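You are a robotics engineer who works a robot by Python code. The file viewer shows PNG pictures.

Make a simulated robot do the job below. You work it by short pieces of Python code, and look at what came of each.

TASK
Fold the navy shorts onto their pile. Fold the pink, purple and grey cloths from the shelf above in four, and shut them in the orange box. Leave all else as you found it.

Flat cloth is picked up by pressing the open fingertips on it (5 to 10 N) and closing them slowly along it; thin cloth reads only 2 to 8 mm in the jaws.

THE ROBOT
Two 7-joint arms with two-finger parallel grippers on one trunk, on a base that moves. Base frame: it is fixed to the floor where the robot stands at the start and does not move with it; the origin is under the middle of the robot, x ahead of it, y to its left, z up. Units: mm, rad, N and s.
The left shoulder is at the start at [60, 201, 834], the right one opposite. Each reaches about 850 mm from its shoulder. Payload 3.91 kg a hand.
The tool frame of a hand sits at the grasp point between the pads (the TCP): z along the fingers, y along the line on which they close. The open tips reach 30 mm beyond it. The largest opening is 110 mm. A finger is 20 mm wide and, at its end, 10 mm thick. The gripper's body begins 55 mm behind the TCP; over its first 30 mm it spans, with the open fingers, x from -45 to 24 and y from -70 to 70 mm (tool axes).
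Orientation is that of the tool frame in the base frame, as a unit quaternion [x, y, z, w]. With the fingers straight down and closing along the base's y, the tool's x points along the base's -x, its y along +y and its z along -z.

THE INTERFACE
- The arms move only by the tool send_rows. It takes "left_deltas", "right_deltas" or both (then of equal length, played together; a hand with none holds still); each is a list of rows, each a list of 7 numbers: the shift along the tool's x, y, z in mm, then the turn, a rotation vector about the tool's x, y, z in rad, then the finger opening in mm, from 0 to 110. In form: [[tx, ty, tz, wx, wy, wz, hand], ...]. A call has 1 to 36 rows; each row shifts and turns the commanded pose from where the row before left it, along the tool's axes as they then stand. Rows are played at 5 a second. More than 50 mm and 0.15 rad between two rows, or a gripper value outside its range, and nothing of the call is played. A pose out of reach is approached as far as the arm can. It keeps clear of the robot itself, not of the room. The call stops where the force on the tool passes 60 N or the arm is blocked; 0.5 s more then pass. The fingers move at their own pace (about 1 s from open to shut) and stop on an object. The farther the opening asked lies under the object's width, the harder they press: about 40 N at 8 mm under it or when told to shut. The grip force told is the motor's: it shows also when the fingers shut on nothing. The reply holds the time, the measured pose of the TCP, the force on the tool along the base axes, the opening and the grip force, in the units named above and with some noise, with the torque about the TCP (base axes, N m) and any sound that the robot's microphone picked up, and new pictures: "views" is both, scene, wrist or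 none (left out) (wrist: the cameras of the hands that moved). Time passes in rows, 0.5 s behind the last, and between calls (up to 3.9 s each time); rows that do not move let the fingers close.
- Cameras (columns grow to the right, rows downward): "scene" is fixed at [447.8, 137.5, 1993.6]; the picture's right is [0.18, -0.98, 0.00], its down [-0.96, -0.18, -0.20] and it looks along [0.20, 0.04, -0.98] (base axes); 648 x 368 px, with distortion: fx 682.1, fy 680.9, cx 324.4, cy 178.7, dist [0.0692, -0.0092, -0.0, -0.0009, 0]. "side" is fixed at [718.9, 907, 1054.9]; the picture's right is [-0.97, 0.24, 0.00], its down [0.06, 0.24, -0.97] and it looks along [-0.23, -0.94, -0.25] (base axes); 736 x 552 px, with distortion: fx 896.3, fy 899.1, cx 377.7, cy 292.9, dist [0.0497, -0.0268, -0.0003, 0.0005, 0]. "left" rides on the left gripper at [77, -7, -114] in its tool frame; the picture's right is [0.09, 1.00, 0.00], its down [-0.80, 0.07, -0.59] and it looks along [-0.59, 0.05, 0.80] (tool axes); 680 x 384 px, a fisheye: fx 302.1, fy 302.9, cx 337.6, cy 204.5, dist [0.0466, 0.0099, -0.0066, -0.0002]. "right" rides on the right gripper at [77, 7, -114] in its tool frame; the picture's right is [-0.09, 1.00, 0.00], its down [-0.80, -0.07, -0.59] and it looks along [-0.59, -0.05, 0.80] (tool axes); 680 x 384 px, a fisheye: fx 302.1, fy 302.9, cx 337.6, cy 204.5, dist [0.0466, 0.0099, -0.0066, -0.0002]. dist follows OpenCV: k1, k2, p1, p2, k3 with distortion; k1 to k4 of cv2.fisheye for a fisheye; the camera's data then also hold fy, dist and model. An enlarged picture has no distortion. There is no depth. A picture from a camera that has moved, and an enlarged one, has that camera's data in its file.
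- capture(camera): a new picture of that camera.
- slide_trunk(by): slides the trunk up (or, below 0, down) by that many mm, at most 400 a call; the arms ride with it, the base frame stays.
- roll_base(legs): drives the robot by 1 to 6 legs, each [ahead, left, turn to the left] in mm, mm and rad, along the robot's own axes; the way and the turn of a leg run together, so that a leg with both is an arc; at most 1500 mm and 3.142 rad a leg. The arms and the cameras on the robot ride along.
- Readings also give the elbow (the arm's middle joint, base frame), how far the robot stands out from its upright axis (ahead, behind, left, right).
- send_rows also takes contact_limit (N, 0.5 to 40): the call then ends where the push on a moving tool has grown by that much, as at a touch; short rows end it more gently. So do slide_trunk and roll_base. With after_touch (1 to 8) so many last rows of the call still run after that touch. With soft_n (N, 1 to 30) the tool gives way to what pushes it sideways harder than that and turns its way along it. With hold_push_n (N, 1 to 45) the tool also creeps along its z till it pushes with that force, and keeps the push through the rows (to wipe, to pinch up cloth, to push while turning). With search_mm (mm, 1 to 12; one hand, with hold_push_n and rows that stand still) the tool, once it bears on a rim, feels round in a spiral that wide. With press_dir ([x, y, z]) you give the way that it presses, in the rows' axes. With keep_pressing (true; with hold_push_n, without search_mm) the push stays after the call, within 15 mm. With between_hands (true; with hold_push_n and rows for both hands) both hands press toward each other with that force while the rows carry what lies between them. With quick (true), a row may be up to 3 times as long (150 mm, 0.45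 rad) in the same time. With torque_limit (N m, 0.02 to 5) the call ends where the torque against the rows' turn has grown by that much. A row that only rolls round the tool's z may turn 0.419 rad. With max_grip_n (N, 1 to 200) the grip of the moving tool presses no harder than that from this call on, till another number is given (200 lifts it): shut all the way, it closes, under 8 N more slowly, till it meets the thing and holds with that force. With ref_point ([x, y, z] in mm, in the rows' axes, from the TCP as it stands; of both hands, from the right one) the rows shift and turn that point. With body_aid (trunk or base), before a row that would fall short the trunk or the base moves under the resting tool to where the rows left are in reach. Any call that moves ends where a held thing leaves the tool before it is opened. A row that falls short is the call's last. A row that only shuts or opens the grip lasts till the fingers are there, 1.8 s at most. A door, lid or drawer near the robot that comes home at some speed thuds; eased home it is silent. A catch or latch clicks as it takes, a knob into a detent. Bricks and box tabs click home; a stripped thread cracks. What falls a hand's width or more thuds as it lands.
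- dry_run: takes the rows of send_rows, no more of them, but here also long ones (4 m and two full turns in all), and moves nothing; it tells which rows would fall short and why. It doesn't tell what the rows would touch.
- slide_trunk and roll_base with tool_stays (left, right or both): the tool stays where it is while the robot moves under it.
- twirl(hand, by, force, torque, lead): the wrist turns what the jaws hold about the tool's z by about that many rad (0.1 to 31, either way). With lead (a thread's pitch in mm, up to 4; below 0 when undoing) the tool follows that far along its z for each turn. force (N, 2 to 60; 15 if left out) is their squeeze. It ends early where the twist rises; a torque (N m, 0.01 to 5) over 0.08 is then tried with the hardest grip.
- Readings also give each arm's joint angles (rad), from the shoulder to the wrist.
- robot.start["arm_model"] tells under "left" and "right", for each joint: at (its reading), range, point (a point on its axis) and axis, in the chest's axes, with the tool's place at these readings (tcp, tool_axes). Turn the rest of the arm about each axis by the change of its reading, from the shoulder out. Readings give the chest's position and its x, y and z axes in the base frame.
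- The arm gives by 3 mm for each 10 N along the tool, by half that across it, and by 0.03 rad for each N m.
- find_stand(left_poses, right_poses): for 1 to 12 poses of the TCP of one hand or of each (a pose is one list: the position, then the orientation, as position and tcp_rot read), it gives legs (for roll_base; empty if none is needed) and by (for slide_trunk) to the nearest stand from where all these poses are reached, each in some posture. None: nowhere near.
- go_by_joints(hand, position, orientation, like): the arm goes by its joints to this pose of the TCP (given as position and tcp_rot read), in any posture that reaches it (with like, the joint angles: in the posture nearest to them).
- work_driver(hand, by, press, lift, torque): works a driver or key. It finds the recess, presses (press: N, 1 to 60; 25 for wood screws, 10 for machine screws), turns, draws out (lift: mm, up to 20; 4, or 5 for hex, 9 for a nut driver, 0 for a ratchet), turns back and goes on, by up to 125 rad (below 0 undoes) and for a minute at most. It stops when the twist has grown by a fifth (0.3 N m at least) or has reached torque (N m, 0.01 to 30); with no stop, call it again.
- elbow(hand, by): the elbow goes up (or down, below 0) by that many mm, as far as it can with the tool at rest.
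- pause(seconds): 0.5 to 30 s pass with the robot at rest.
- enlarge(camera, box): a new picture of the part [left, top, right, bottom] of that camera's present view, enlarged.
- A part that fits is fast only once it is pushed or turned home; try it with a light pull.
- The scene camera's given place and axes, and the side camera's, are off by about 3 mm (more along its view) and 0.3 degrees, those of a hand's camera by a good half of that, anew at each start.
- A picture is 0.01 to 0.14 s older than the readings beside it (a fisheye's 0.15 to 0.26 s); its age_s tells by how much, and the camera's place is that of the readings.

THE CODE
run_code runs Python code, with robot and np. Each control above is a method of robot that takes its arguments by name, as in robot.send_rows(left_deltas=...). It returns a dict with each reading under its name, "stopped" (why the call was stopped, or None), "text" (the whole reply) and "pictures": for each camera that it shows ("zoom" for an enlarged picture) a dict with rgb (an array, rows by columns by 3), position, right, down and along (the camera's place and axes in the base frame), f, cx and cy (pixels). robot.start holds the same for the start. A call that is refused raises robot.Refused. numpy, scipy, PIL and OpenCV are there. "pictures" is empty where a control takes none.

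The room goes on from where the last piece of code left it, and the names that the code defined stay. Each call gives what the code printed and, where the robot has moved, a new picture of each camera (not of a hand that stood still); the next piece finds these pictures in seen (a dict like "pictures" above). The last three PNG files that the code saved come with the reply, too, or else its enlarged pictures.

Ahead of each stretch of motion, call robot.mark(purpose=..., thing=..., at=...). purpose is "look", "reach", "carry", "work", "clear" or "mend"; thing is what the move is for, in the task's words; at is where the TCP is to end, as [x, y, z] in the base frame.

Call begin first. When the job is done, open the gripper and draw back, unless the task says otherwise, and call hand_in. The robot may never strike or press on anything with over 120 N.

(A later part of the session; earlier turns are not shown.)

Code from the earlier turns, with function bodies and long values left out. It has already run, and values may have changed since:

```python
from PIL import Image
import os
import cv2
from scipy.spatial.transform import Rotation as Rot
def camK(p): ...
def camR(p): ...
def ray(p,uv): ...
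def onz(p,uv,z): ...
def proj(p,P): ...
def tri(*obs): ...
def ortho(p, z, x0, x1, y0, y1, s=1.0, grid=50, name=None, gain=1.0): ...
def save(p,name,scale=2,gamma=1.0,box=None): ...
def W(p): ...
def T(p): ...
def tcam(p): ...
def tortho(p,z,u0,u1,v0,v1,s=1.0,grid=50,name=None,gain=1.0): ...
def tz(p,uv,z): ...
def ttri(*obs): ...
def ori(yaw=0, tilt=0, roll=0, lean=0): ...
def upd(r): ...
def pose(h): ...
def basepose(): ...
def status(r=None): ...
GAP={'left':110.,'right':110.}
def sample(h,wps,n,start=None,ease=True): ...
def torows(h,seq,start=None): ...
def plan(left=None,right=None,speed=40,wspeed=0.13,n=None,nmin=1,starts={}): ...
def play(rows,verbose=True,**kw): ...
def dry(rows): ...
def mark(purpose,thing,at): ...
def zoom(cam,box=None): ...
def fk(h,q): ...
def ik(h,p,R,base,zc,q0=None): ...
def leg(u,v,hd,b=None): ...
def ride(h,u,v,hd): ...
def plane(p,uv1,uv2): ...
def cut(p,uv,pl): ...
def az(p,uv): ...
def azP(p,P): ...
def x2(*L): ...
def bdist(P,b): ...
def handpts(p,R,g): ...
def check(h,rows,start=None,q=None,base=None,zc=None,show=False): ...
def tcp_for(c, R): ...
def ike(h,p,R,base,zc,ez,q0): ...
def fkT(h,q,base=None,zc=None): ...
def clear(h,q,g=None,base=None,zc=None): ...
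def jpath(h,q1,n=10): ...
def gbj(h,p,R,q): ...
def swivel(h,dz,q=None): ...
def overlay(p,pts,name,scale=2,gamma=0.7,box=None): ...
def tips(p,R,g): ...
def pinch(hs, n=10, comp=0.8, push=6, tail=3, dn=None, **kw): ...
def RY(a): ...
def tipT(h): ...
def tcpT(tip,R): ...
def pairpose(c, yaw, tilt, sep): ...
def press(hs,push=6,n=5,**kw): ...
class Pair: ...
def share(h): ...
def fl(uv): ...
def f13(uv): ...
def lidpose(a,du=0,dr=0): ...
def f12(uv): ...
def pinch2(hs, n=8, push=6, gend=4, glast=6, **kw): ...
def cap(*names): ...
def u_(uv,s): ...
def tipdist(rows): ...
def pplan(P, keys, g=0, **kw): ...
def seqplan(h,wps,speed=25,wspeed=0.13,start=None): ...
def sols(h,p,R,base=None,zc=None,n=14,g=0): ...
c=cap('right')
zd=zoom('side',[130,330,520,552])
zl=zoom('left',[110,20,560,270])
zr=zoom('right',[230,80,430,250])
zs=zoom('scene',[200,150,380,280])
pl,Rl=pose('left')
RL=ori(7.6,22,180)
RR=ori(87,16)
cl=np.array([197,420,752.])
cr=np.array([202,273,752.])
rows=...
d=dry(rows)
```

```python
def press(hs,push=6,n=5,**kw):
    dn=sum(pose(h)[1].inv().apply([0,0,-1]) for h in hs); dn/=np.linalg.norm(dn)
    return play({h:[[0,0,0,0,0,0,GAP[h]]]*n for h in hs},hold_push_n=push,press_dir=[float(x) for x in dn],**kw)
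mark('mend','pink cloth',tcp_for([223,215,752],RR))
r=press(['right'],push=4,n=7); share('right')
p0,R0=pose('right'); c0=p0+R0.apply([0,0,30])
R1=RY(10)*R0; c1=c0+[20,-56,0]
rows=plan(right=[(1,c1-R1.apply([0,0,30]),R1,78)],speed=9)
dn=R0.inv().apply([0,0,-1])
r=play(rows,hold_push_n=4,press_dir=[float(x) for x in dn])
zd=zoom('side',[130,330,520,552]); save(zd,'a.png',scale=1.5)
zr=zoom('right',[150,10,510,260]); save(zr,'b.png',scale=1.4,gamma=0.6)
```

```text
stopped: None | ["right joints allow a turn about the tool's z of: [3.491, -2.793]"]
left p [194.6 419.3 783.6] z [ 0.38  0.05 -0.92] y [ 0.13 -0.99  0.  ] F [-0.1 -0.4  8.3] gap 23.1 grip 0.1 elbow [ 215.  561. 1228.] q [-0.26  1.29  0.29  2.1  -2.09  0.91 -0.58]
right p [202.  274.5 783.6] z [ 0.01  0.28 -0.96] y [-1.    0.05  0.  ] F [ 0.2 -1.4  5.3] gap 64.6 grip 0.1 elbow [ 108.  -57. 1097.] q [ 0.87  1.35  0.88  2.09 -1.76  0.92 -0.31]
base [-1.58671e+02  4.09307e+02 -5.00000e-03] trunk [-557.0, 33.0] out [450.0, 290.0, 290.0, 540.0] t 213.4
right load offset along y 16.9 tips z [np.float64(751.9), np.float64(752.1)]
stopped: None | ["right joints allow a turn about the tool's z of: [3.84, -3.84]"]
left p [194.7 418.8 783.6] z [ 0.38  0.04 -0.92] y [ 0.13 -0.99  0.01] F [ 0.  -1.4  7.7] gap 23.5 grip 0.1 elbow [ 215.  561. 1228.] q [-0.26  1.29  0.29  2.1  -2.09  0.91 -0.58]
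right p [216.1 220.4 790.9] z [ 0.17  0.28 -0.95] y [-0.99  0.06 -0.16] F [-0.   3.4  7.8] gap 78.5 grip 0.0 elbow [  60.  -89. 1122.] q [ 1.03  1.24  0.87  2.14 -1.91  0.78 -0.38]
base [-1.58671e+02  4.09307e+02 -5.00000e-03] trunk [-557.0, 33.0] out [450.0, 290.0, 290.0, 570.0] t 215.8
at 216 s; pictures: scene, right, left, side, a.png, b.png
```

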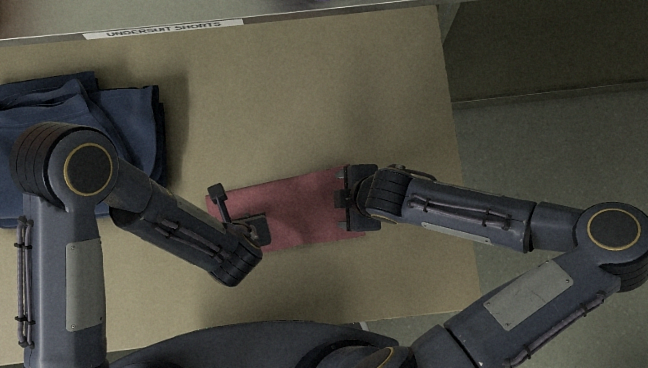

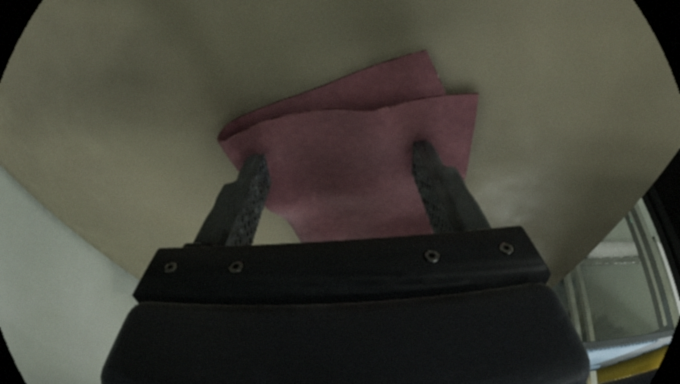

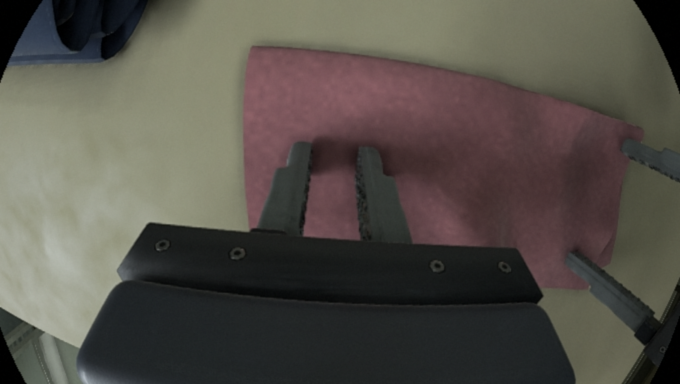

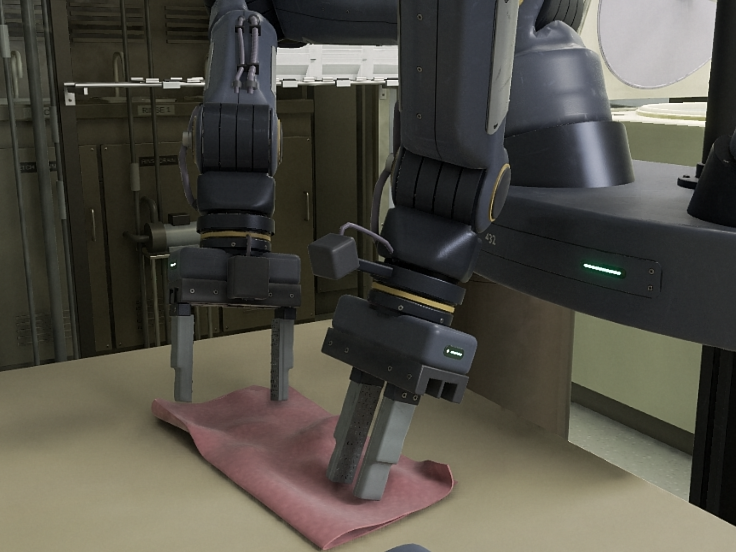

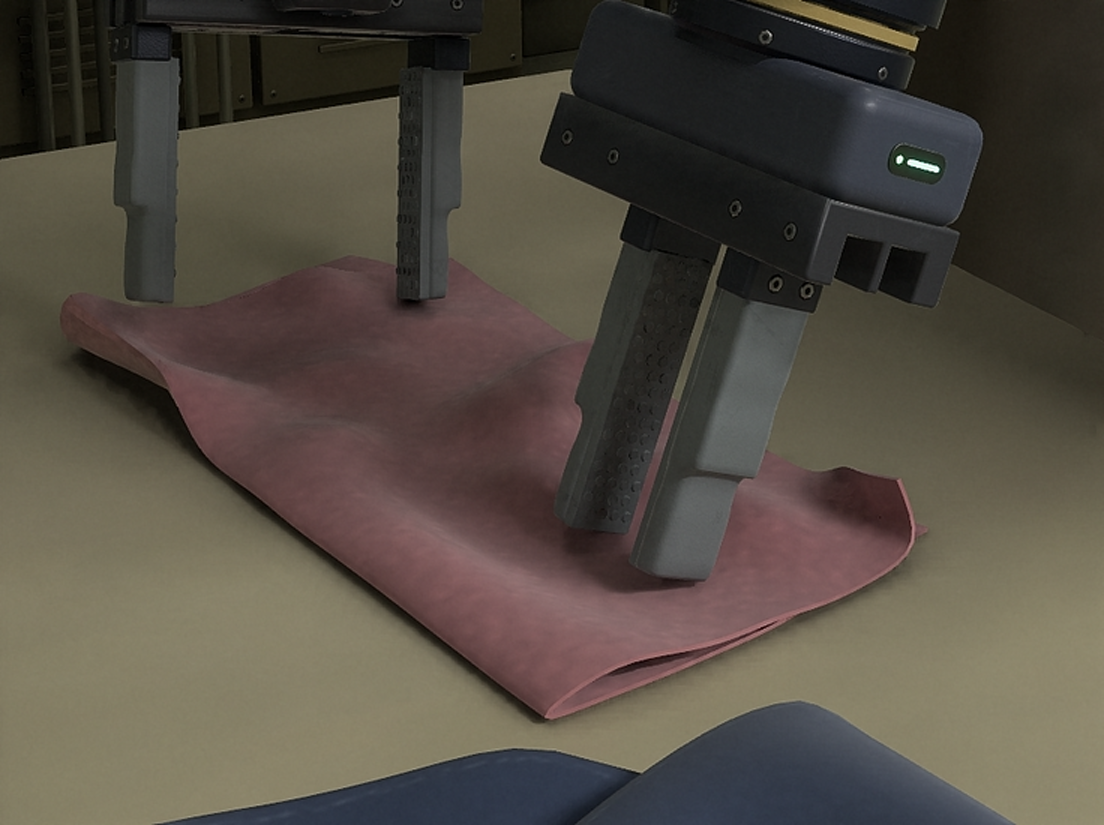

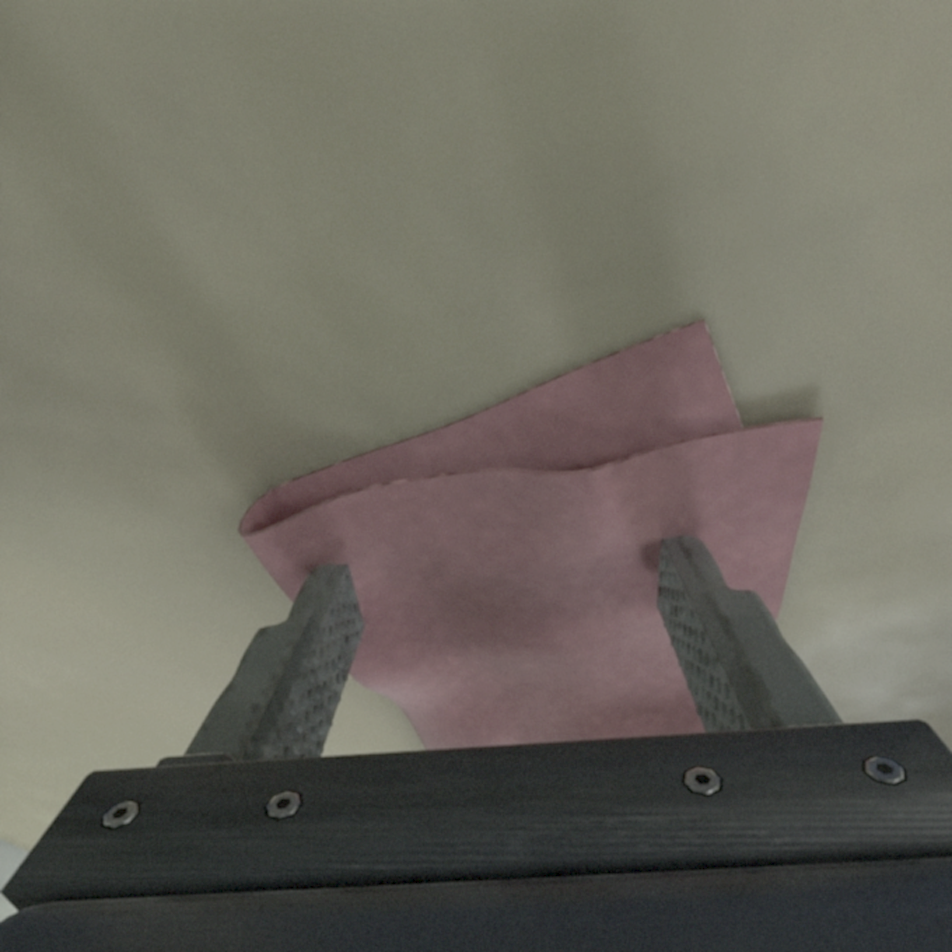

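```python
zs=zoom('scene',[190,140,400,280]); tortho(zs,753,80,340,130,520,s=2.6,name='a.png',gain=1.4)
zl=zoom('left',[220,20,680,330]); tortho(zl,753,80,340,130,520,s=2.6,name='b.png',gain=1.6)
tortho(zr,753,80,340,130,330,s=3.4,name='c.png',gain=1.8)
```

```text
at 216 s; pictures: a.png, b.png, c.png
```

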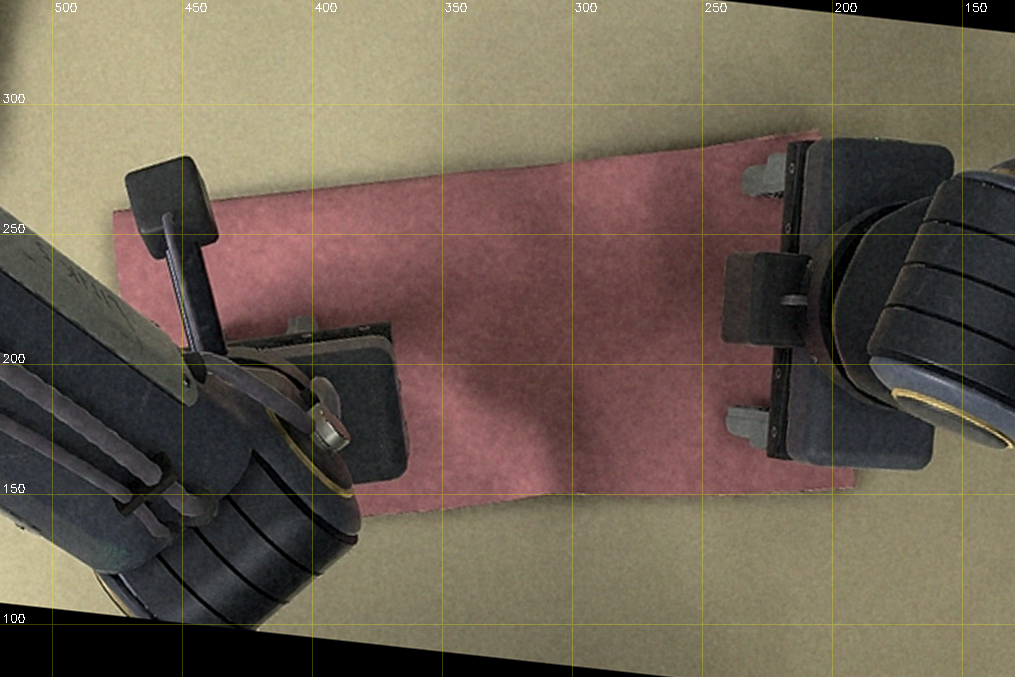

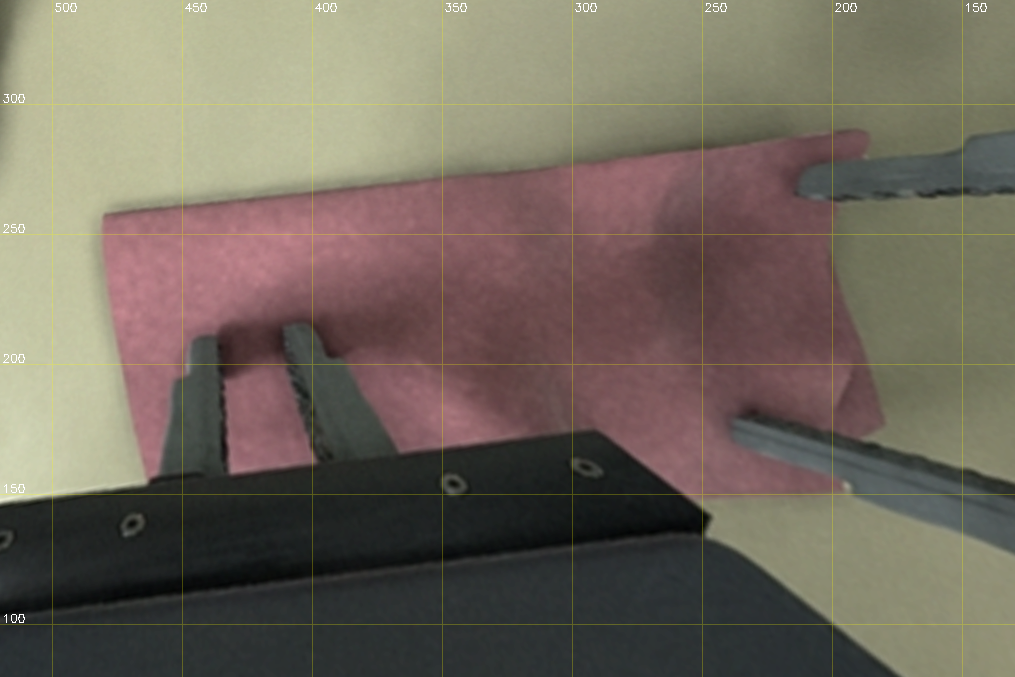

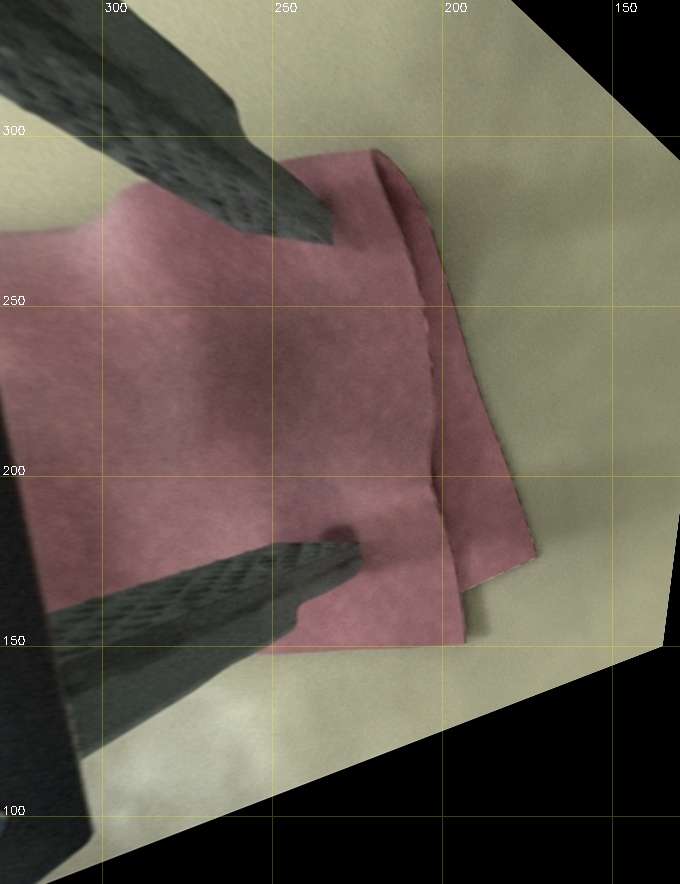

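```python
def RZ(d): return Rot.from_euler('z',d,degrees=True)
p0,R0=pose('right')
rows=plan(right=[(1,p0+[-1,-17,0],R0,GAP['right'])],speed=4)
rows['right']=[[0,0,0,0,0,0,GAP['right']]]*2+rows['right']
mark('mend','pink cloth',p0+[-1,-17,0])
r=play(rows,hold_push_n=3.5,press_dir=[float(x) for x in R0.inv().apply([0,0,-1])])
zd=zoom('side',[130,330,520,552]); save(zd,'a.png',scale=1.5)
zr=zoom('right',[150,10,510,260]); tortho(zr,753,80,340,130,330,s=3.4,name='c.png',gain=1.8)
```

```text
stopped: None | ["right joints allow a turn about the tool's z of: [3.84, -3.84]"]
left p [194.7 418.8 783.6] z [ 0.38  0.04 -0.92] y [ 0.13 -0.99  0.01] F [-0.3 -1.9  6.5] gap 23.5 grip 0.2 elbow [ 214.  561. 1229.] q [-0.26  1.29  0.29  2.1  -2.09  0.91 -0.58]
right p [214.7 201.8 791.4] z [ 0.18  0.27 -0.95] y [-0.98  0.06 -0.17] F [0.5 1.8 3.5] gap 78.5 grip 0.1 elbow [  46.  -96. 1132.] q [ 1.08  1.2   0.86  2.14 -1.88  0.75 -0.44]
base [-1.58671e+02  4.09307e+02 -5.00000e-03] trunk [-557.0, 33.0] out [450.0, 290.0, 290.0, 580.0] t 217.9
at 218 s; pictures: scene, right, side, a.png, c.png
```

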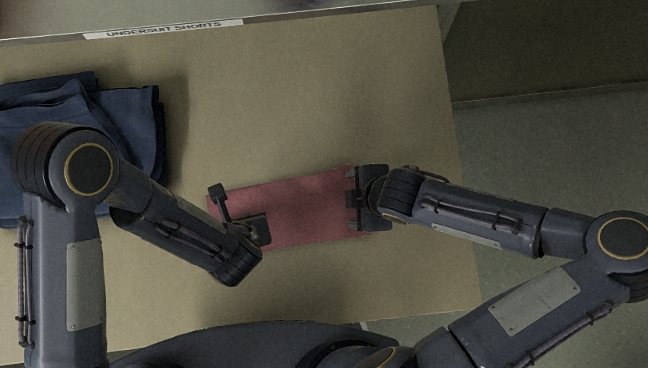

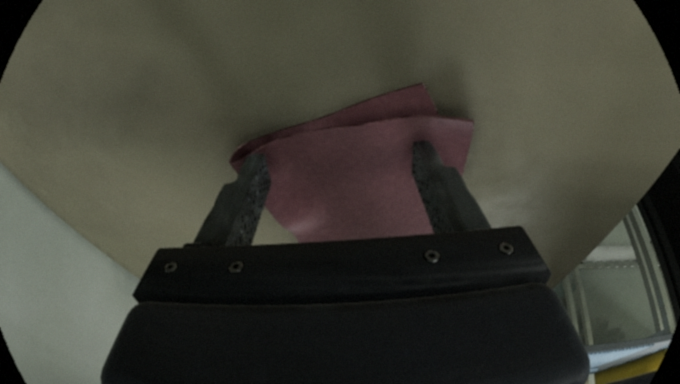

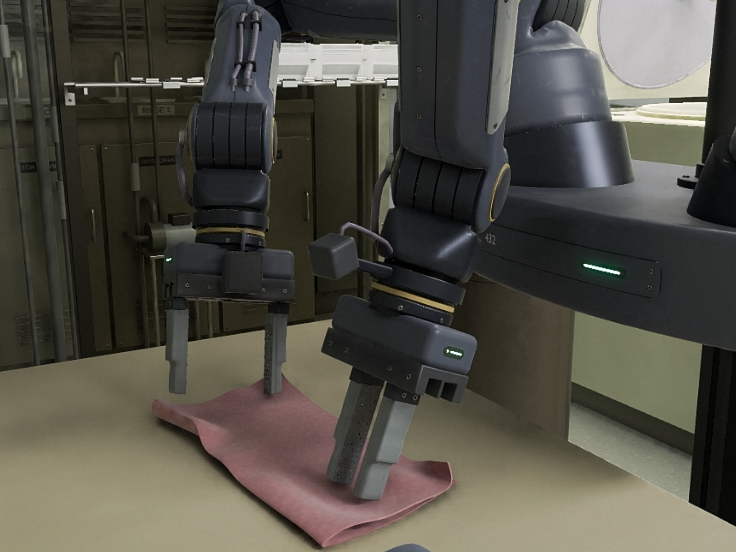

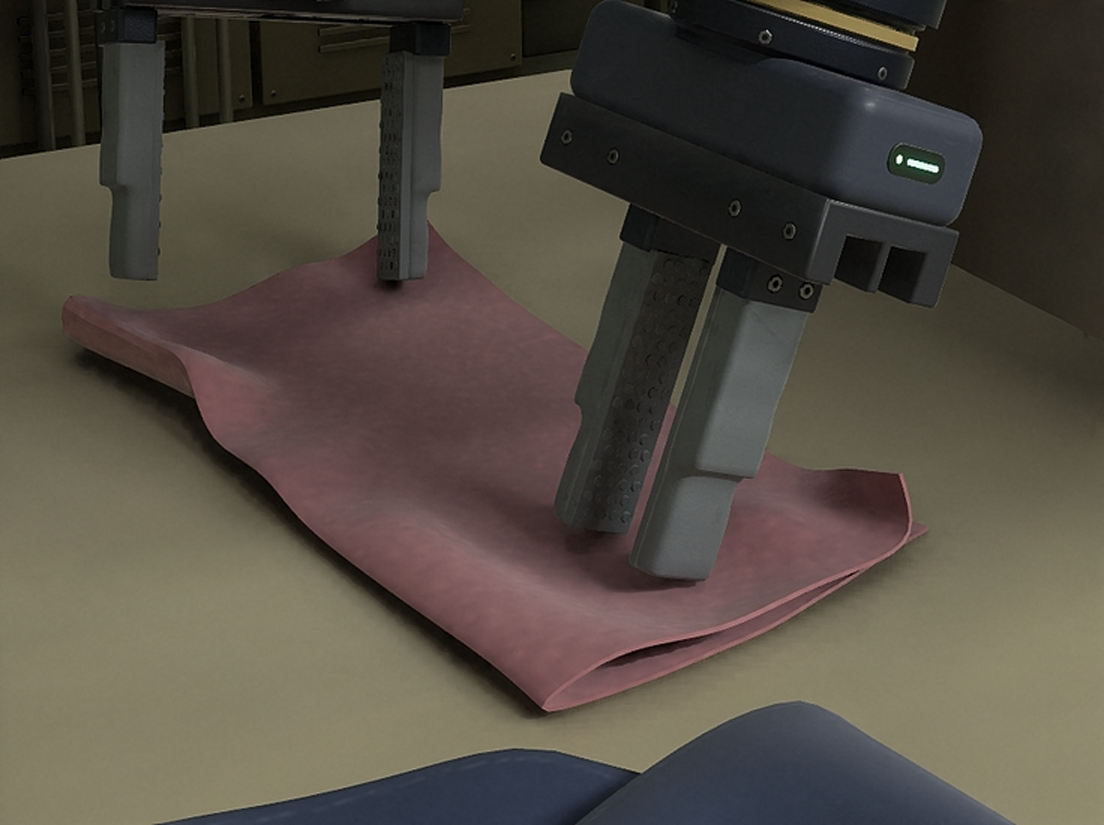

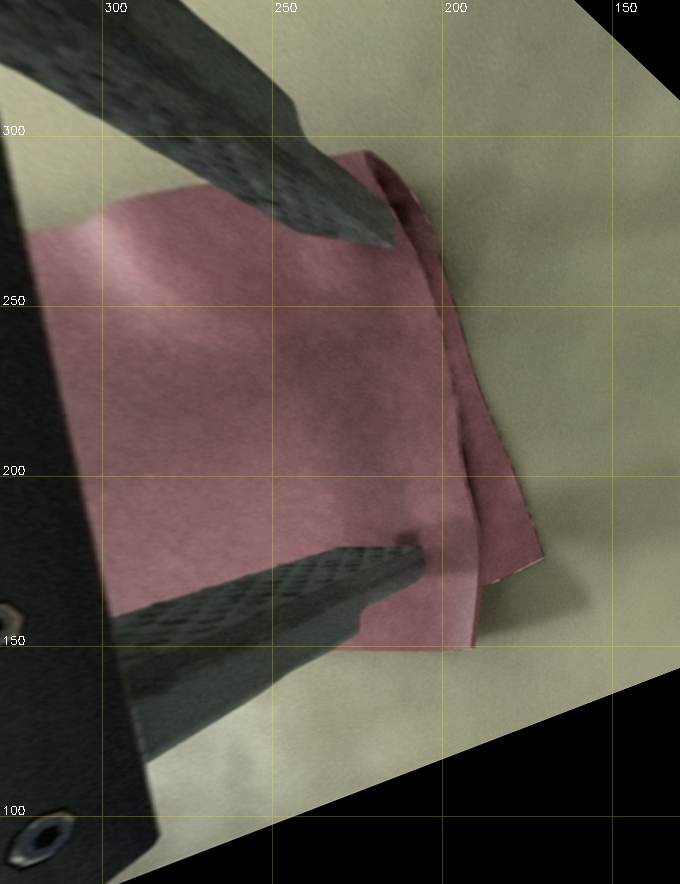

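```python
def hp(c,yaw,tilt,roll,lean):
    # lean>0: fingers point to the left (+v), about the horizontal axis along the heading
    R=RZ(yaw)*Rot.from_euler('x',lean,degrees=True)*ori(0,tilt,roll)
    return np.array(c,float)-R.apply([0,0,30]),R
def duo(c,yaw,lean,sep=102,tf=-13,tn=1):
    e=RZ(yaw).apply([1,0,0]); c=np.array(c,float)
    return {'left':hp(c+e*sep/2,yaw,tf,180,lean),'right':hp(c-e*sep/2,yaw,tn,0,lean)}
def longrows(seqs):
    return {h:torows(h,s) for h,s in seqs.items()}
for du in (0,45):
    keys=[duo((195+du,440,820),9,3),duo((195+du,450,752),9,3),duo((210+du,340,865),9,10),duo((228+du,230,790),9,25),duo((232+du,200,762),9,30)]
    seqs={h:[(*k[h],35) for k in keys] for h in('left','right')}
    p,R=pose('right'); seqs['right']=[(np.array([150+du,300,860.]),ori(9,1,0),35)]+seqs['right']; p,R=pose('left'); seqs['left']=[(np.array([250+du,450,850.]),ori(9,-13,180),35)]+seqs['left']
    rows=longrows(seqs); dry(rows)
    check('left',rows,show=True); check('right',rows,show=True)
```

```text
6 rows: left hand would fall short: row 6 (row 6: joint 4 at its end (1 is at the shoulder); short by 43.0 mm and 0.087 rad; no clear posture reaches the last pose from here; it does with the base 71.0 mm ahead and -71.0 to the left and the trunk moved by -150.0; it does with the tool turned by [-0.157, -0.489, -0.122] rad about the base axes; with body_aid the robot looks for a place from which the rows are in reach)
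0 [250. 450. 850.] [ 211.  734. 1167.] [ 295.  457. 1050.] [ 0.31  1.29  0.87  1.71 -1.21  1.23 -1.8 ] 0
1 [252. 448. 849.] [ 216.  721. 1168.] [ 299.  444. 1049.] [ 0.27  1.3   0.85  1.67 -1.21  1.27 -1.78] 0
2 [252. 458. 781.] [ 221.  719. 1127.] [299. 454. 981.] [ 0.3   1.42  0.75  1.62 -1.32  1.17 -1.8 ] 0
3 [268. 344. 894.] [ 233.  605. 1175.] [ 319.  317. 1091.] [-0.07  1.4   0.88  1.34 -1.1   1.5  -1.72] 0
4 [287. 227. 816.] [ 143.  380. 1060.] [346. 151. 998.] [-0.68  1.96  0.83  0.09 -1.15  1.86 -2.09] 0
5 [291. 195. 787.] [ 130.  370. 1048.] [323. 136. 974.] [-0.72  2.01  0.77  0.08 -1.11  1.83 -2.04] 39
left ik err 38.6 joint margin 0.05 {'shelf': (46, 3), 'table': (53, 5)} elbow [ 130.  370. 1048.] q [-0.72  2.01  0.77  0.08 -1.11  1.83 -2.04]
0 [150. 300. 860.] [ 165.    6. 1170.] [ 146.  299. 1065.] [ 0.56  1.2   0.96  2.3  -1.67  1.23  1.48] 0
1 [144. 430. 850.] [ 228.  130. 1134.] [ 142.  419. 1055.] [ 0.19  1.44  0.97  2.09 -1.67  1.26  1.71] 0
2 [144. 440. 782.] [ 231.  148. 1088.] [142. 429. 987.] [ 0.19  1.58  0.82  2.   -1.84  1.19  1.73] 0
3 [160. 327. 895.] [ 150.  -15. 1155.] [ 162.  291. 1096.] [ 0.65  1.22  1.15  2.27 -1.55  1.21  1.37] 0
4 [179. 209. 817.] [   2. -113. 1084.] [ 189.  123. 1003.] [ 1.25  1.32  1.1   2.11 -1.48  1.02  0.61] 0
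5 [183. 177. 788.] [ -31. -119. 1056.] [196.  75. 966.] [ 1.36  1.4   1.09  1.98 -1.39  1.03  0.34] 0
right ik err 0.0 joint margin 0.36 {'table': (59, 5)} elbow [ -31. -119. 1056.] q [ 1.36  1.4   1.09  1.98 -1.39  1.03  0.34]
6 rows: left hand would fall short: row 5, 6 (row 5: joint 4 at its end (1 is at the shoulder); short by 30.0 mm and 0.052 rad; no clear posture reaches the last pose from here; it does with the base 141.0 mm ahead and -141.0 to the left; with body_aid the robot looks for a place from which the rows are in reach)
0 [295. 450. 850.] [ 217.  725. 1152.] [ 340.  457. 1050.] [ 0.29  1.34  0.89  1.53 -1.21  1.3  -1.91] 0
1 [297. 448. 849.] [ 221.  711. 1154.] [ 344.  444. 1049.] [ 0.25  1.35  0.87  1.49 -1.2   1.34 -1.9 ] 0
2 [297. 458. 781.] [ 224.  710. 1114.] [344. 454. 981.] [ 0.29  1.47  0.79  1.44 -1.29  1.25 -1.93] 0
3 [313. 344. 894.] [ 235.  592. 1162.] [ 364.  317. 1091.] [-0.1   1.45  0.89  1.14 -1.12  1.57 -1.85] 0
4 [332. 227. 816.] [ 153.  390. 1063.] [ 368.  172. 1006.] [-0.64  1.94  0.8   0.08 -1.15  1.82 -2.14] 26
5 [336. 195. 787.] [ 142.  380. 1053.] [346. 155. 982.] [-0.68  1.98  0.7   0.08 -1.08  1.79 -2.09] 64
left ik err 63.7 joint margin 0.05 {'shelf': (21, 3), 'table': (53, 5)} elbow [ 142.  380. 1053.] q [-0.68  1.98  0.7   0.08 -1.08  1.79 -2.09]
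0 [195. 300. 860.] [ 166.   11. 1181.] [ 191.  299. 1065.] [ 0.54  1.17  0.94  2.15 -1.59  1.19  1.33] 0
1 [189. 430. 850.] [ 225.  124. 1148.] [ 187.  419. 1055.] [ 0.2   1.39  0.94  1.96 -1.6   1.22  1.55] 0
2 [189. 440. 782.] [ 231.  143. 1102.] [187. 429. 987.] [ 0.19  1.54  0.82  1.88 -1.75  1.14  1.57] 0
3 [205. 327. 895.] [ 154.   -8. 1166.] [ 207.  291. 1096.] [ 0.62  1.2   1.12  2.12 -1.48  1.17  1.23] 0
4 [224. 209. 817.] [  34. -102. 1085.] [ 234.  123. 1003.] [ 1.14  1.33  1.1   1.96 -1.4   1.04  0.54] 0
5 [228. 177. 788.] [   5. -108. 1054.] [241.  75. 966.] [ 1.24  1.41  1.1   1.84 -1.33  1.05  0.3 ] 0
right ik err 0.0 joint margin 0.5 {'table': (59, 5)} elbow [   5. -108. 1054.] q [ 1.24  1.41  1.1   1.84 -1.33  1.05  0.3 ]
at 218 s; pictures: scene, side
```

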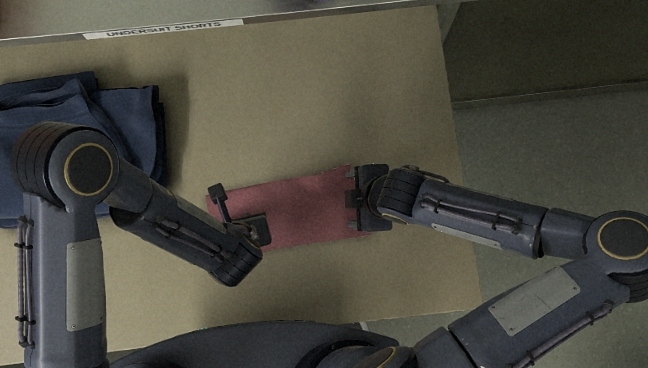

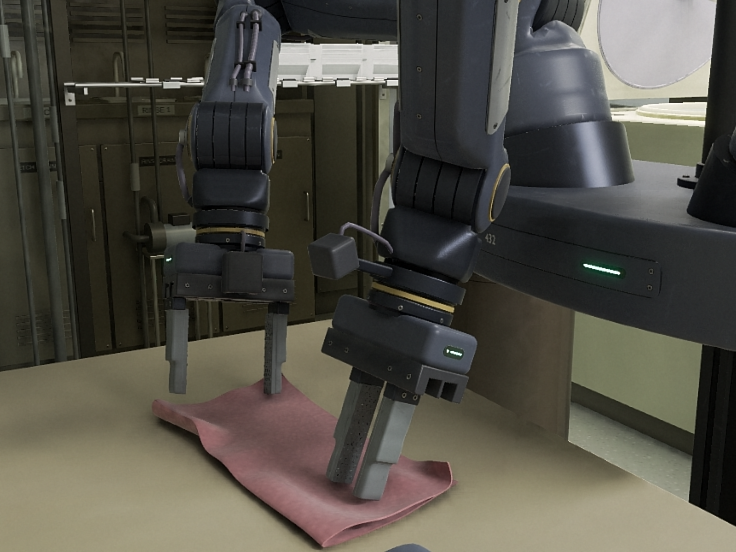

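```python
pics={k:v for k,v in globals().items() if isinstance(v,dict) and 'rgb' in v}
for k,v in list(globals().items()):
    if isinstance(v,dict) and k not in('seen',):
        for k2,v2 in v.items():
            if isinstance(v2,dict) and 'rgb' in v2: pics[k+'.'+str(k2)]=v2
print(list(pics))
th=[]
for k,v in pics.items():
    im=cv2.resize(np.ascontiguousarray(v['rgb']),(200,150)); im=(255*(im/255.)**0.7).astype(np.uint8); cv2.putText(im,k,(3,12),0,0.45,(255,255,0),1); th.append(im)
while len(th)%7: th.append(np.zeros_like(th[0]))
Image.fromarray(np.vstack([np.hstack(th[i:i+7]) for i in range(0,len(th),7)])).save('a.png')
import os; print([f for f in os.listdir('.') if f.endswith('.png')])
```

```text
Traceback (most recent call last):
  File "code106", line 4, in <module>
    for k2,v2 in v.items():
                 ~~~~~~~^^
RuntimeError: dictionary changed size during iteration
at 218 s; pictures: none, as the robot has not moved
```

```python
def allpics():
    out={}
    for k,v in list(globals().items()):
        if isinstance(v,dict) and k!='pics':
            if 'rgb' in v: out[k]=v
            else:
                for k2,v2 in list(v.items()):
                    if isinstance(v2,dict) and 'rgb' in v2: out[k+'.'+str(k2)]=v2
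    return out
pics=allpics()
th=[]
for k,v in pics.items():
    im=cv2.resize(np.ascontiguousarray(v['rgb']),(200,150)); im=(255*(im/255.)**0.7).astype(np.uint8); cv2.putText(im,k,(3,12),0,0.45,(255,255,0),1); th.append(im)
while len(th)%7: th.append(np.zeros_like(th[0]))
Image.fromarray(np.vstack([np.hstack(th[i:i+7]) for i in range(0,len(th),7)])).save('a.png')
```

```text
at 218 s; pictures: none, as the robot has not moved
```

```python
print(list(pics), len(th))
import os; print(os.getcwd())
Image.fromarray(np.vstack([np.hstack(th[i:i+7]) for i in range(0,len(th),7)])).save('ov.png')
```

```text
['seen.scene', 'seen.right', 'seen.left', 'seen.side', 'v.v', 'v.zf', 'v.sc', 'v.a', 'v.ZA', 'v.ZB', 'v.ZC', 'v.s1', 'v.s2', 'v.e', 'v.sd', 'v.a2', 'v.b2', 'v.c2', 'v.g', 'v.h_', 'v.a3', 'v.b3', 'v.c3', 'v.z7a', 'v.z7b', 'v.z8r', 'v.z8box', 'v.za', 'v.zb_', 'v.zbL', 'v.zbR', 'v.zp1', 'v.zp2', 'v.zq', 'v.zp3', 'v.zq3', 'v.zp4', 'v.zq4', 'v.zg4', 'v.zp5', 'v.zq5', 'v.zs', 'v.zr', 'v.zc_', 'v.zs2', 'v.A1', 'v.B1', 'v.C1z', 'v.A2', 'v.B2', 'v.S', 'v.zl', 'v.zd', 'v.P0.scene', 'v.P0.right', 'v.P0.left', 'v.P0.side', 'v.c.right', 'v.P1.scene', 'v.P1.right', 'v.P1.left', 'v.P1.side', 'v.P2.scene', 'v.P2.right', 'v.P2.left', 'v.P2.side', 'v.P3.scene', 'v.P3.right', 'v.P3.left', 'v.P3.side', 'v.P4.scene', 'v.P4.right', 'v.P4.left', 'v.P4.side', 'v.P5.scene', 'v.P5.right', 'v.P5.left', 'v.P5.side', 'v.P6.scene', 'v.P6.right', 'v.P6.left', 'v.P6.side', 'v.P7.scene', 'v.P7.right', 'v.P7.left', 'v.P7.side', 'v.P8.scene', 'v.P8.right', 'v.P8.left', 'v.P8.side', 'v.P9.left', 'v.P9.right', 'v.P10.left', 'v.P10.right', 'v.P10.scene', 'v.P11.left', 'v.P11.right', 'v.P12.scene', 'v.P12.right', 'v.P12.left', 'v.P12.side', 'v.P13.left', 'v.P13.right', 'v.P14.right', 'v.P14.side', 'v.P14.scene',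 'v.P15.right', 'v.P15.scene', 'v.pics.v', 'P0.scene', 'P0.right', 'P0.left', 'P0.side', 'zf', 'sc', 'a', 'c.right', 'P1.scene', 'P1.right', 'P1.left', 'P1.side', 'ZA', 'ZB', 'ZC', 's1', 's2', 'e', 'P2.scene', 'P2.right', 'P2.left', 'P2.side', 'sd', 'a2', 'b2', 'c2', 'g', 'h_', 'P3.scene', 'P3.right', 'P3.left', 'P3.side', 'a3', 'b3', 'c3', 'P4.scene', 'P4.right', 'P4.left', 'P4.side', 'P5.scene', 'P5.right', 'P5.left', 'P5.side', 'P6.scene', 'P6.right', 'P6.left', 'P6.side', 'P7.scene', 'P7.right', 'P7.left', 'P7.side', 'z7a', 'z7b', 'P8.scene', 'P8.right', 'P8.left', 'P8.side', 'z8r', 'z8box', 'za', 'zb_', 'P9.left', 'P9.right', 'P10.left', 'P10.right', 'P10.scene', 'zbL', 'zbR', 'zp1', 'zp2', 'zq', 'P11.left', 'P11.right', 'zp3', 'zq3', 'P12.scene', 'P12.right', 'P12.left', 'P12.side', 'zp4', 'zq4', 'zg4', 'zp5', 'zq5', 'P13.left', 'P13.right', 'P14.right', 'P14.side', 'P14.scene', 'zs', 'zr', 'zc_', 'zs2', 'P15.right', 'P15.scene', 'A1', 'B1', 'C1z', 'A2', 'B2', 'S', 'zl', 'zd', 'v2'] 217
/workdir/runs/start0
at 218 s; pictures: none, as the robot has not moved
```

```python
def sheet(ims,name,w=440,h=330,nc=3):
    th=[]
    for k,v in ims.items():
        im=cv2.resize(np.ascontiguousarray(v['rgb']),(w,h),interpolation=cv2.INTER_AREA); im=(255*(im/255.)**0.7).astype(np.uint8); cv2.putText(im,k,(3,14),0,0.5,(255,255,0),1); th.append(im)
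    while len(th)%nc: th.append(np.zeros_like(th[0]))
    Image.fromarray(np.vstack([np.hstack(th[i:i+nc]) for i in range(0,len(th),nc)])).save(name)
sheet({k:pics[k] for k in ['P14.side','P14.right','P14.scene','zs2','zc_','P15.right','P13.left','P13.right','P12.left']},'a.png')
sheet({k:pics[k] for k in ['z8box','zbL','zbR','zq3','zq4','zq5','zg4','P11.left','P10.right']},'b.png')
```

```text
at 218 s; pictures: a.png, b.png
```

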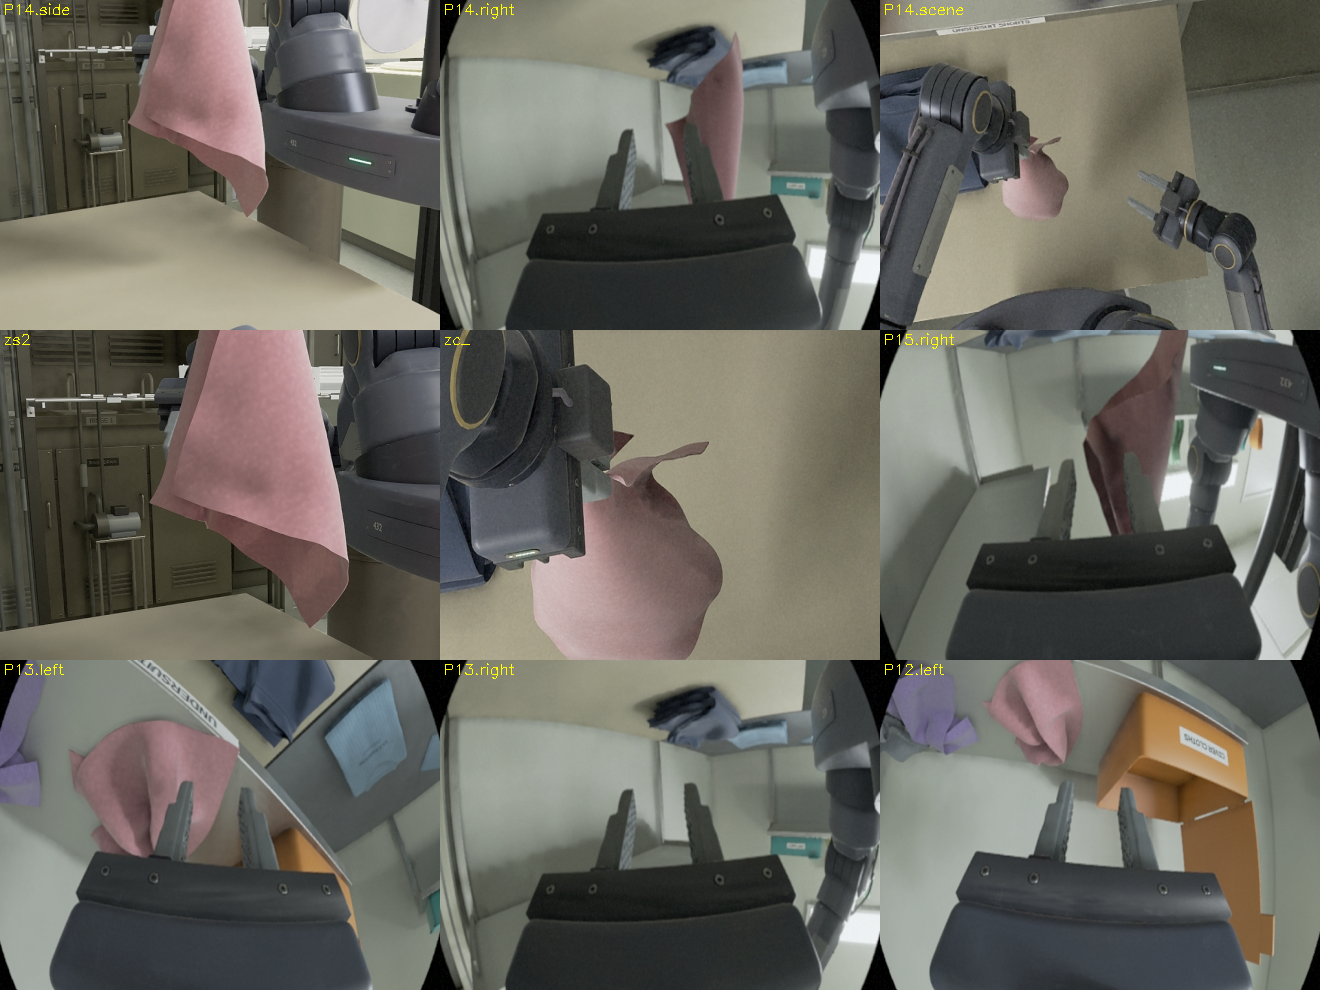

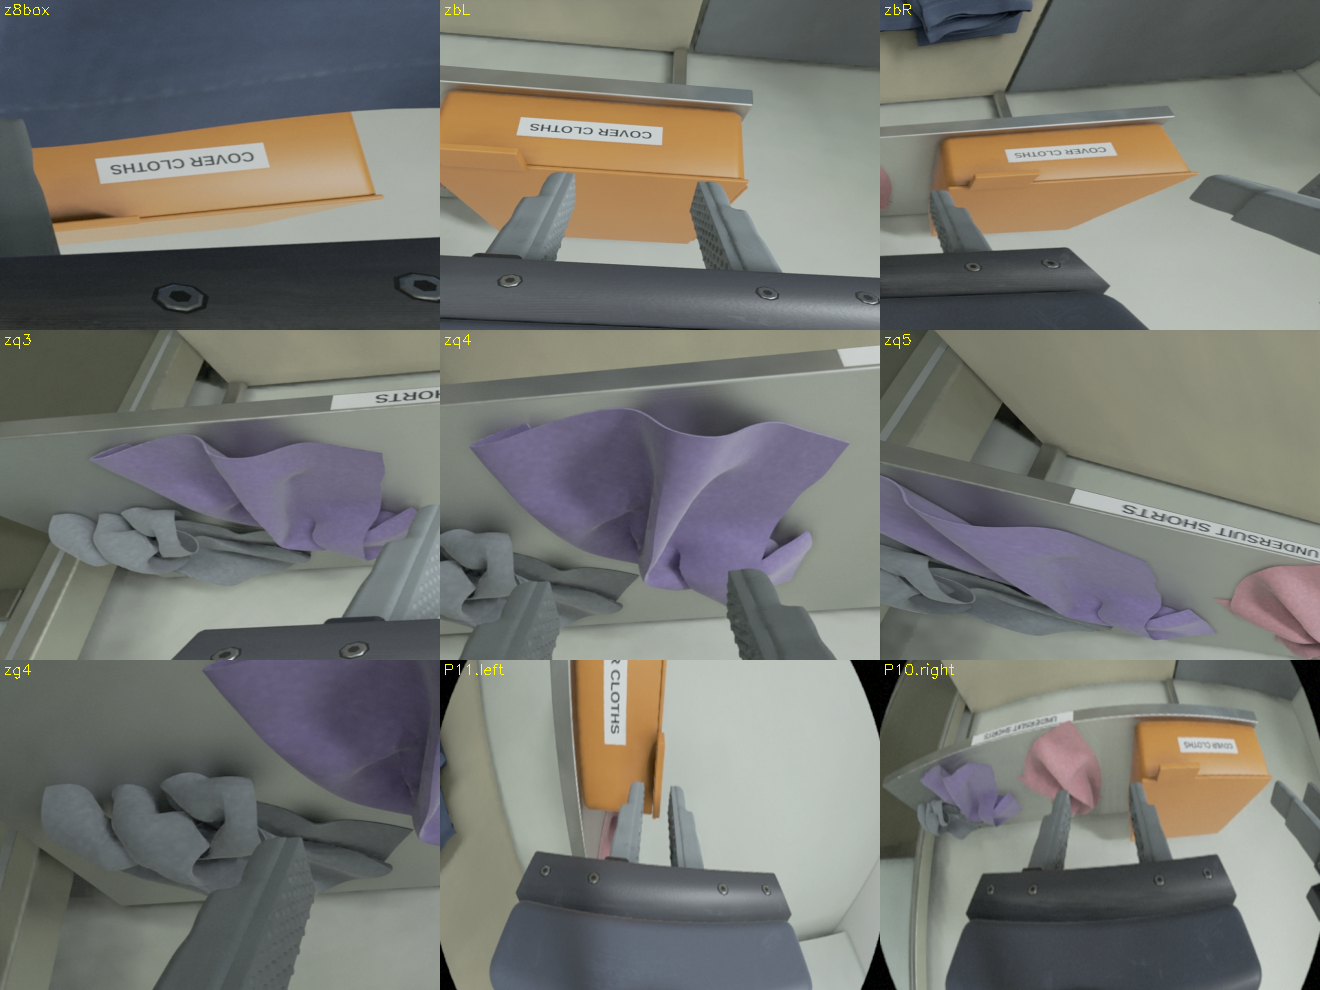

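```python
pl,Rl=pose('left'); pr,Rr=pose('right')
RW=ori(7,25,180); pw=tcpT((295,610,905),RW)
ph,Rh=hp((192,452,815),10,4,0,3)
rows=plan(left=[(0.15,pl+[0,0,28],Rl,24),(0.75,pw+[-12,-20,-8],RW,32),(1,pw,RW,35)],
          right=[(0.15,pr+[0,0,32],Rr,70),(0.55,np.array([205,320,865.]),ori(42,6,0),45),(1,ph,Rh,35)],speed=35,wspeed=0.14)
check('left',rows); check('right',rows); d=dry(rows); print(tipdist(rows))
if 'every row' in d['text']:
    mark('reach','pink cloth',tcpT((192,452,752),Rh)); r=play(rows)
    zs=zoom('scene',[190,140,400,280]); tortho(zs,753,80,340,130,520,s=2.6,name='a.png',gain=1.4)
    zd=zoom('side',[300,400,560,552]); save(zd,'b.png',scale=1.5)
    zr=zoom('right',[100,0,600,300]); tortho(zr,753,80,340,250,520,s=3.2,name='c.png',gain=1.8)
```

```text
left ik err 0.0 joint margin 0.38 {'shelf': (85, 16), 'table': (73, 0)} elbow [  78.  722. 1378.] q [ 0.09  0.55  0.15  2.2  -1.71  0.46 -1.45]
right ik err 0.0 joint margin 0.43 {'table': (85, 0)} elbow [ 230.  138. 1120.] q [ 0.18  1.48  0.99  1.95 -1.71  1.29  1.59]
17 rows: every row is in reach
[211. 211. 211. 211. 209. 208. 208. 212. 219. 229. 235. 236. 230. 224.
 217. 212. 209.]
stopped: None | ["left joints allow a turn about the tool's z of: [1.571, -4.538]", "right joints allow a turn about the tool's z of: [1.396, -4.538]"]
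left p [282.3 608.8 929. ] z [ 0.42  0.05 -0.91] y [ 0.12 -0.99  0.  ] F [-0.5  0.   0.3] gap 33.7 grip 0.1 elbow [  79.  722. 1378.] q [ 0.09  0.56  0.14  2.21 -1.75  0.46 -1.41]
right p [189.3 449.7 843.2] z [ 0.07  0.06 -1.  ] y [-0.18  0.98  0.05] F [-0.2 -0.2  0. ] gap 36.7 grip 0.1 elbow [ 228.  137. 1113.] q [ 0.19  1.5   1.    1.95 -1.74  1.31  1.59]
base [-1.58671e+02  4.09307e+02 -5.00000e-03] trunk [-557.0, 33.0] out [480.0, 290.0, 380.0, 330.0] t 222.5
at 223 s; pictures: scene, right, left, side, a.png, b.png, c.png
```

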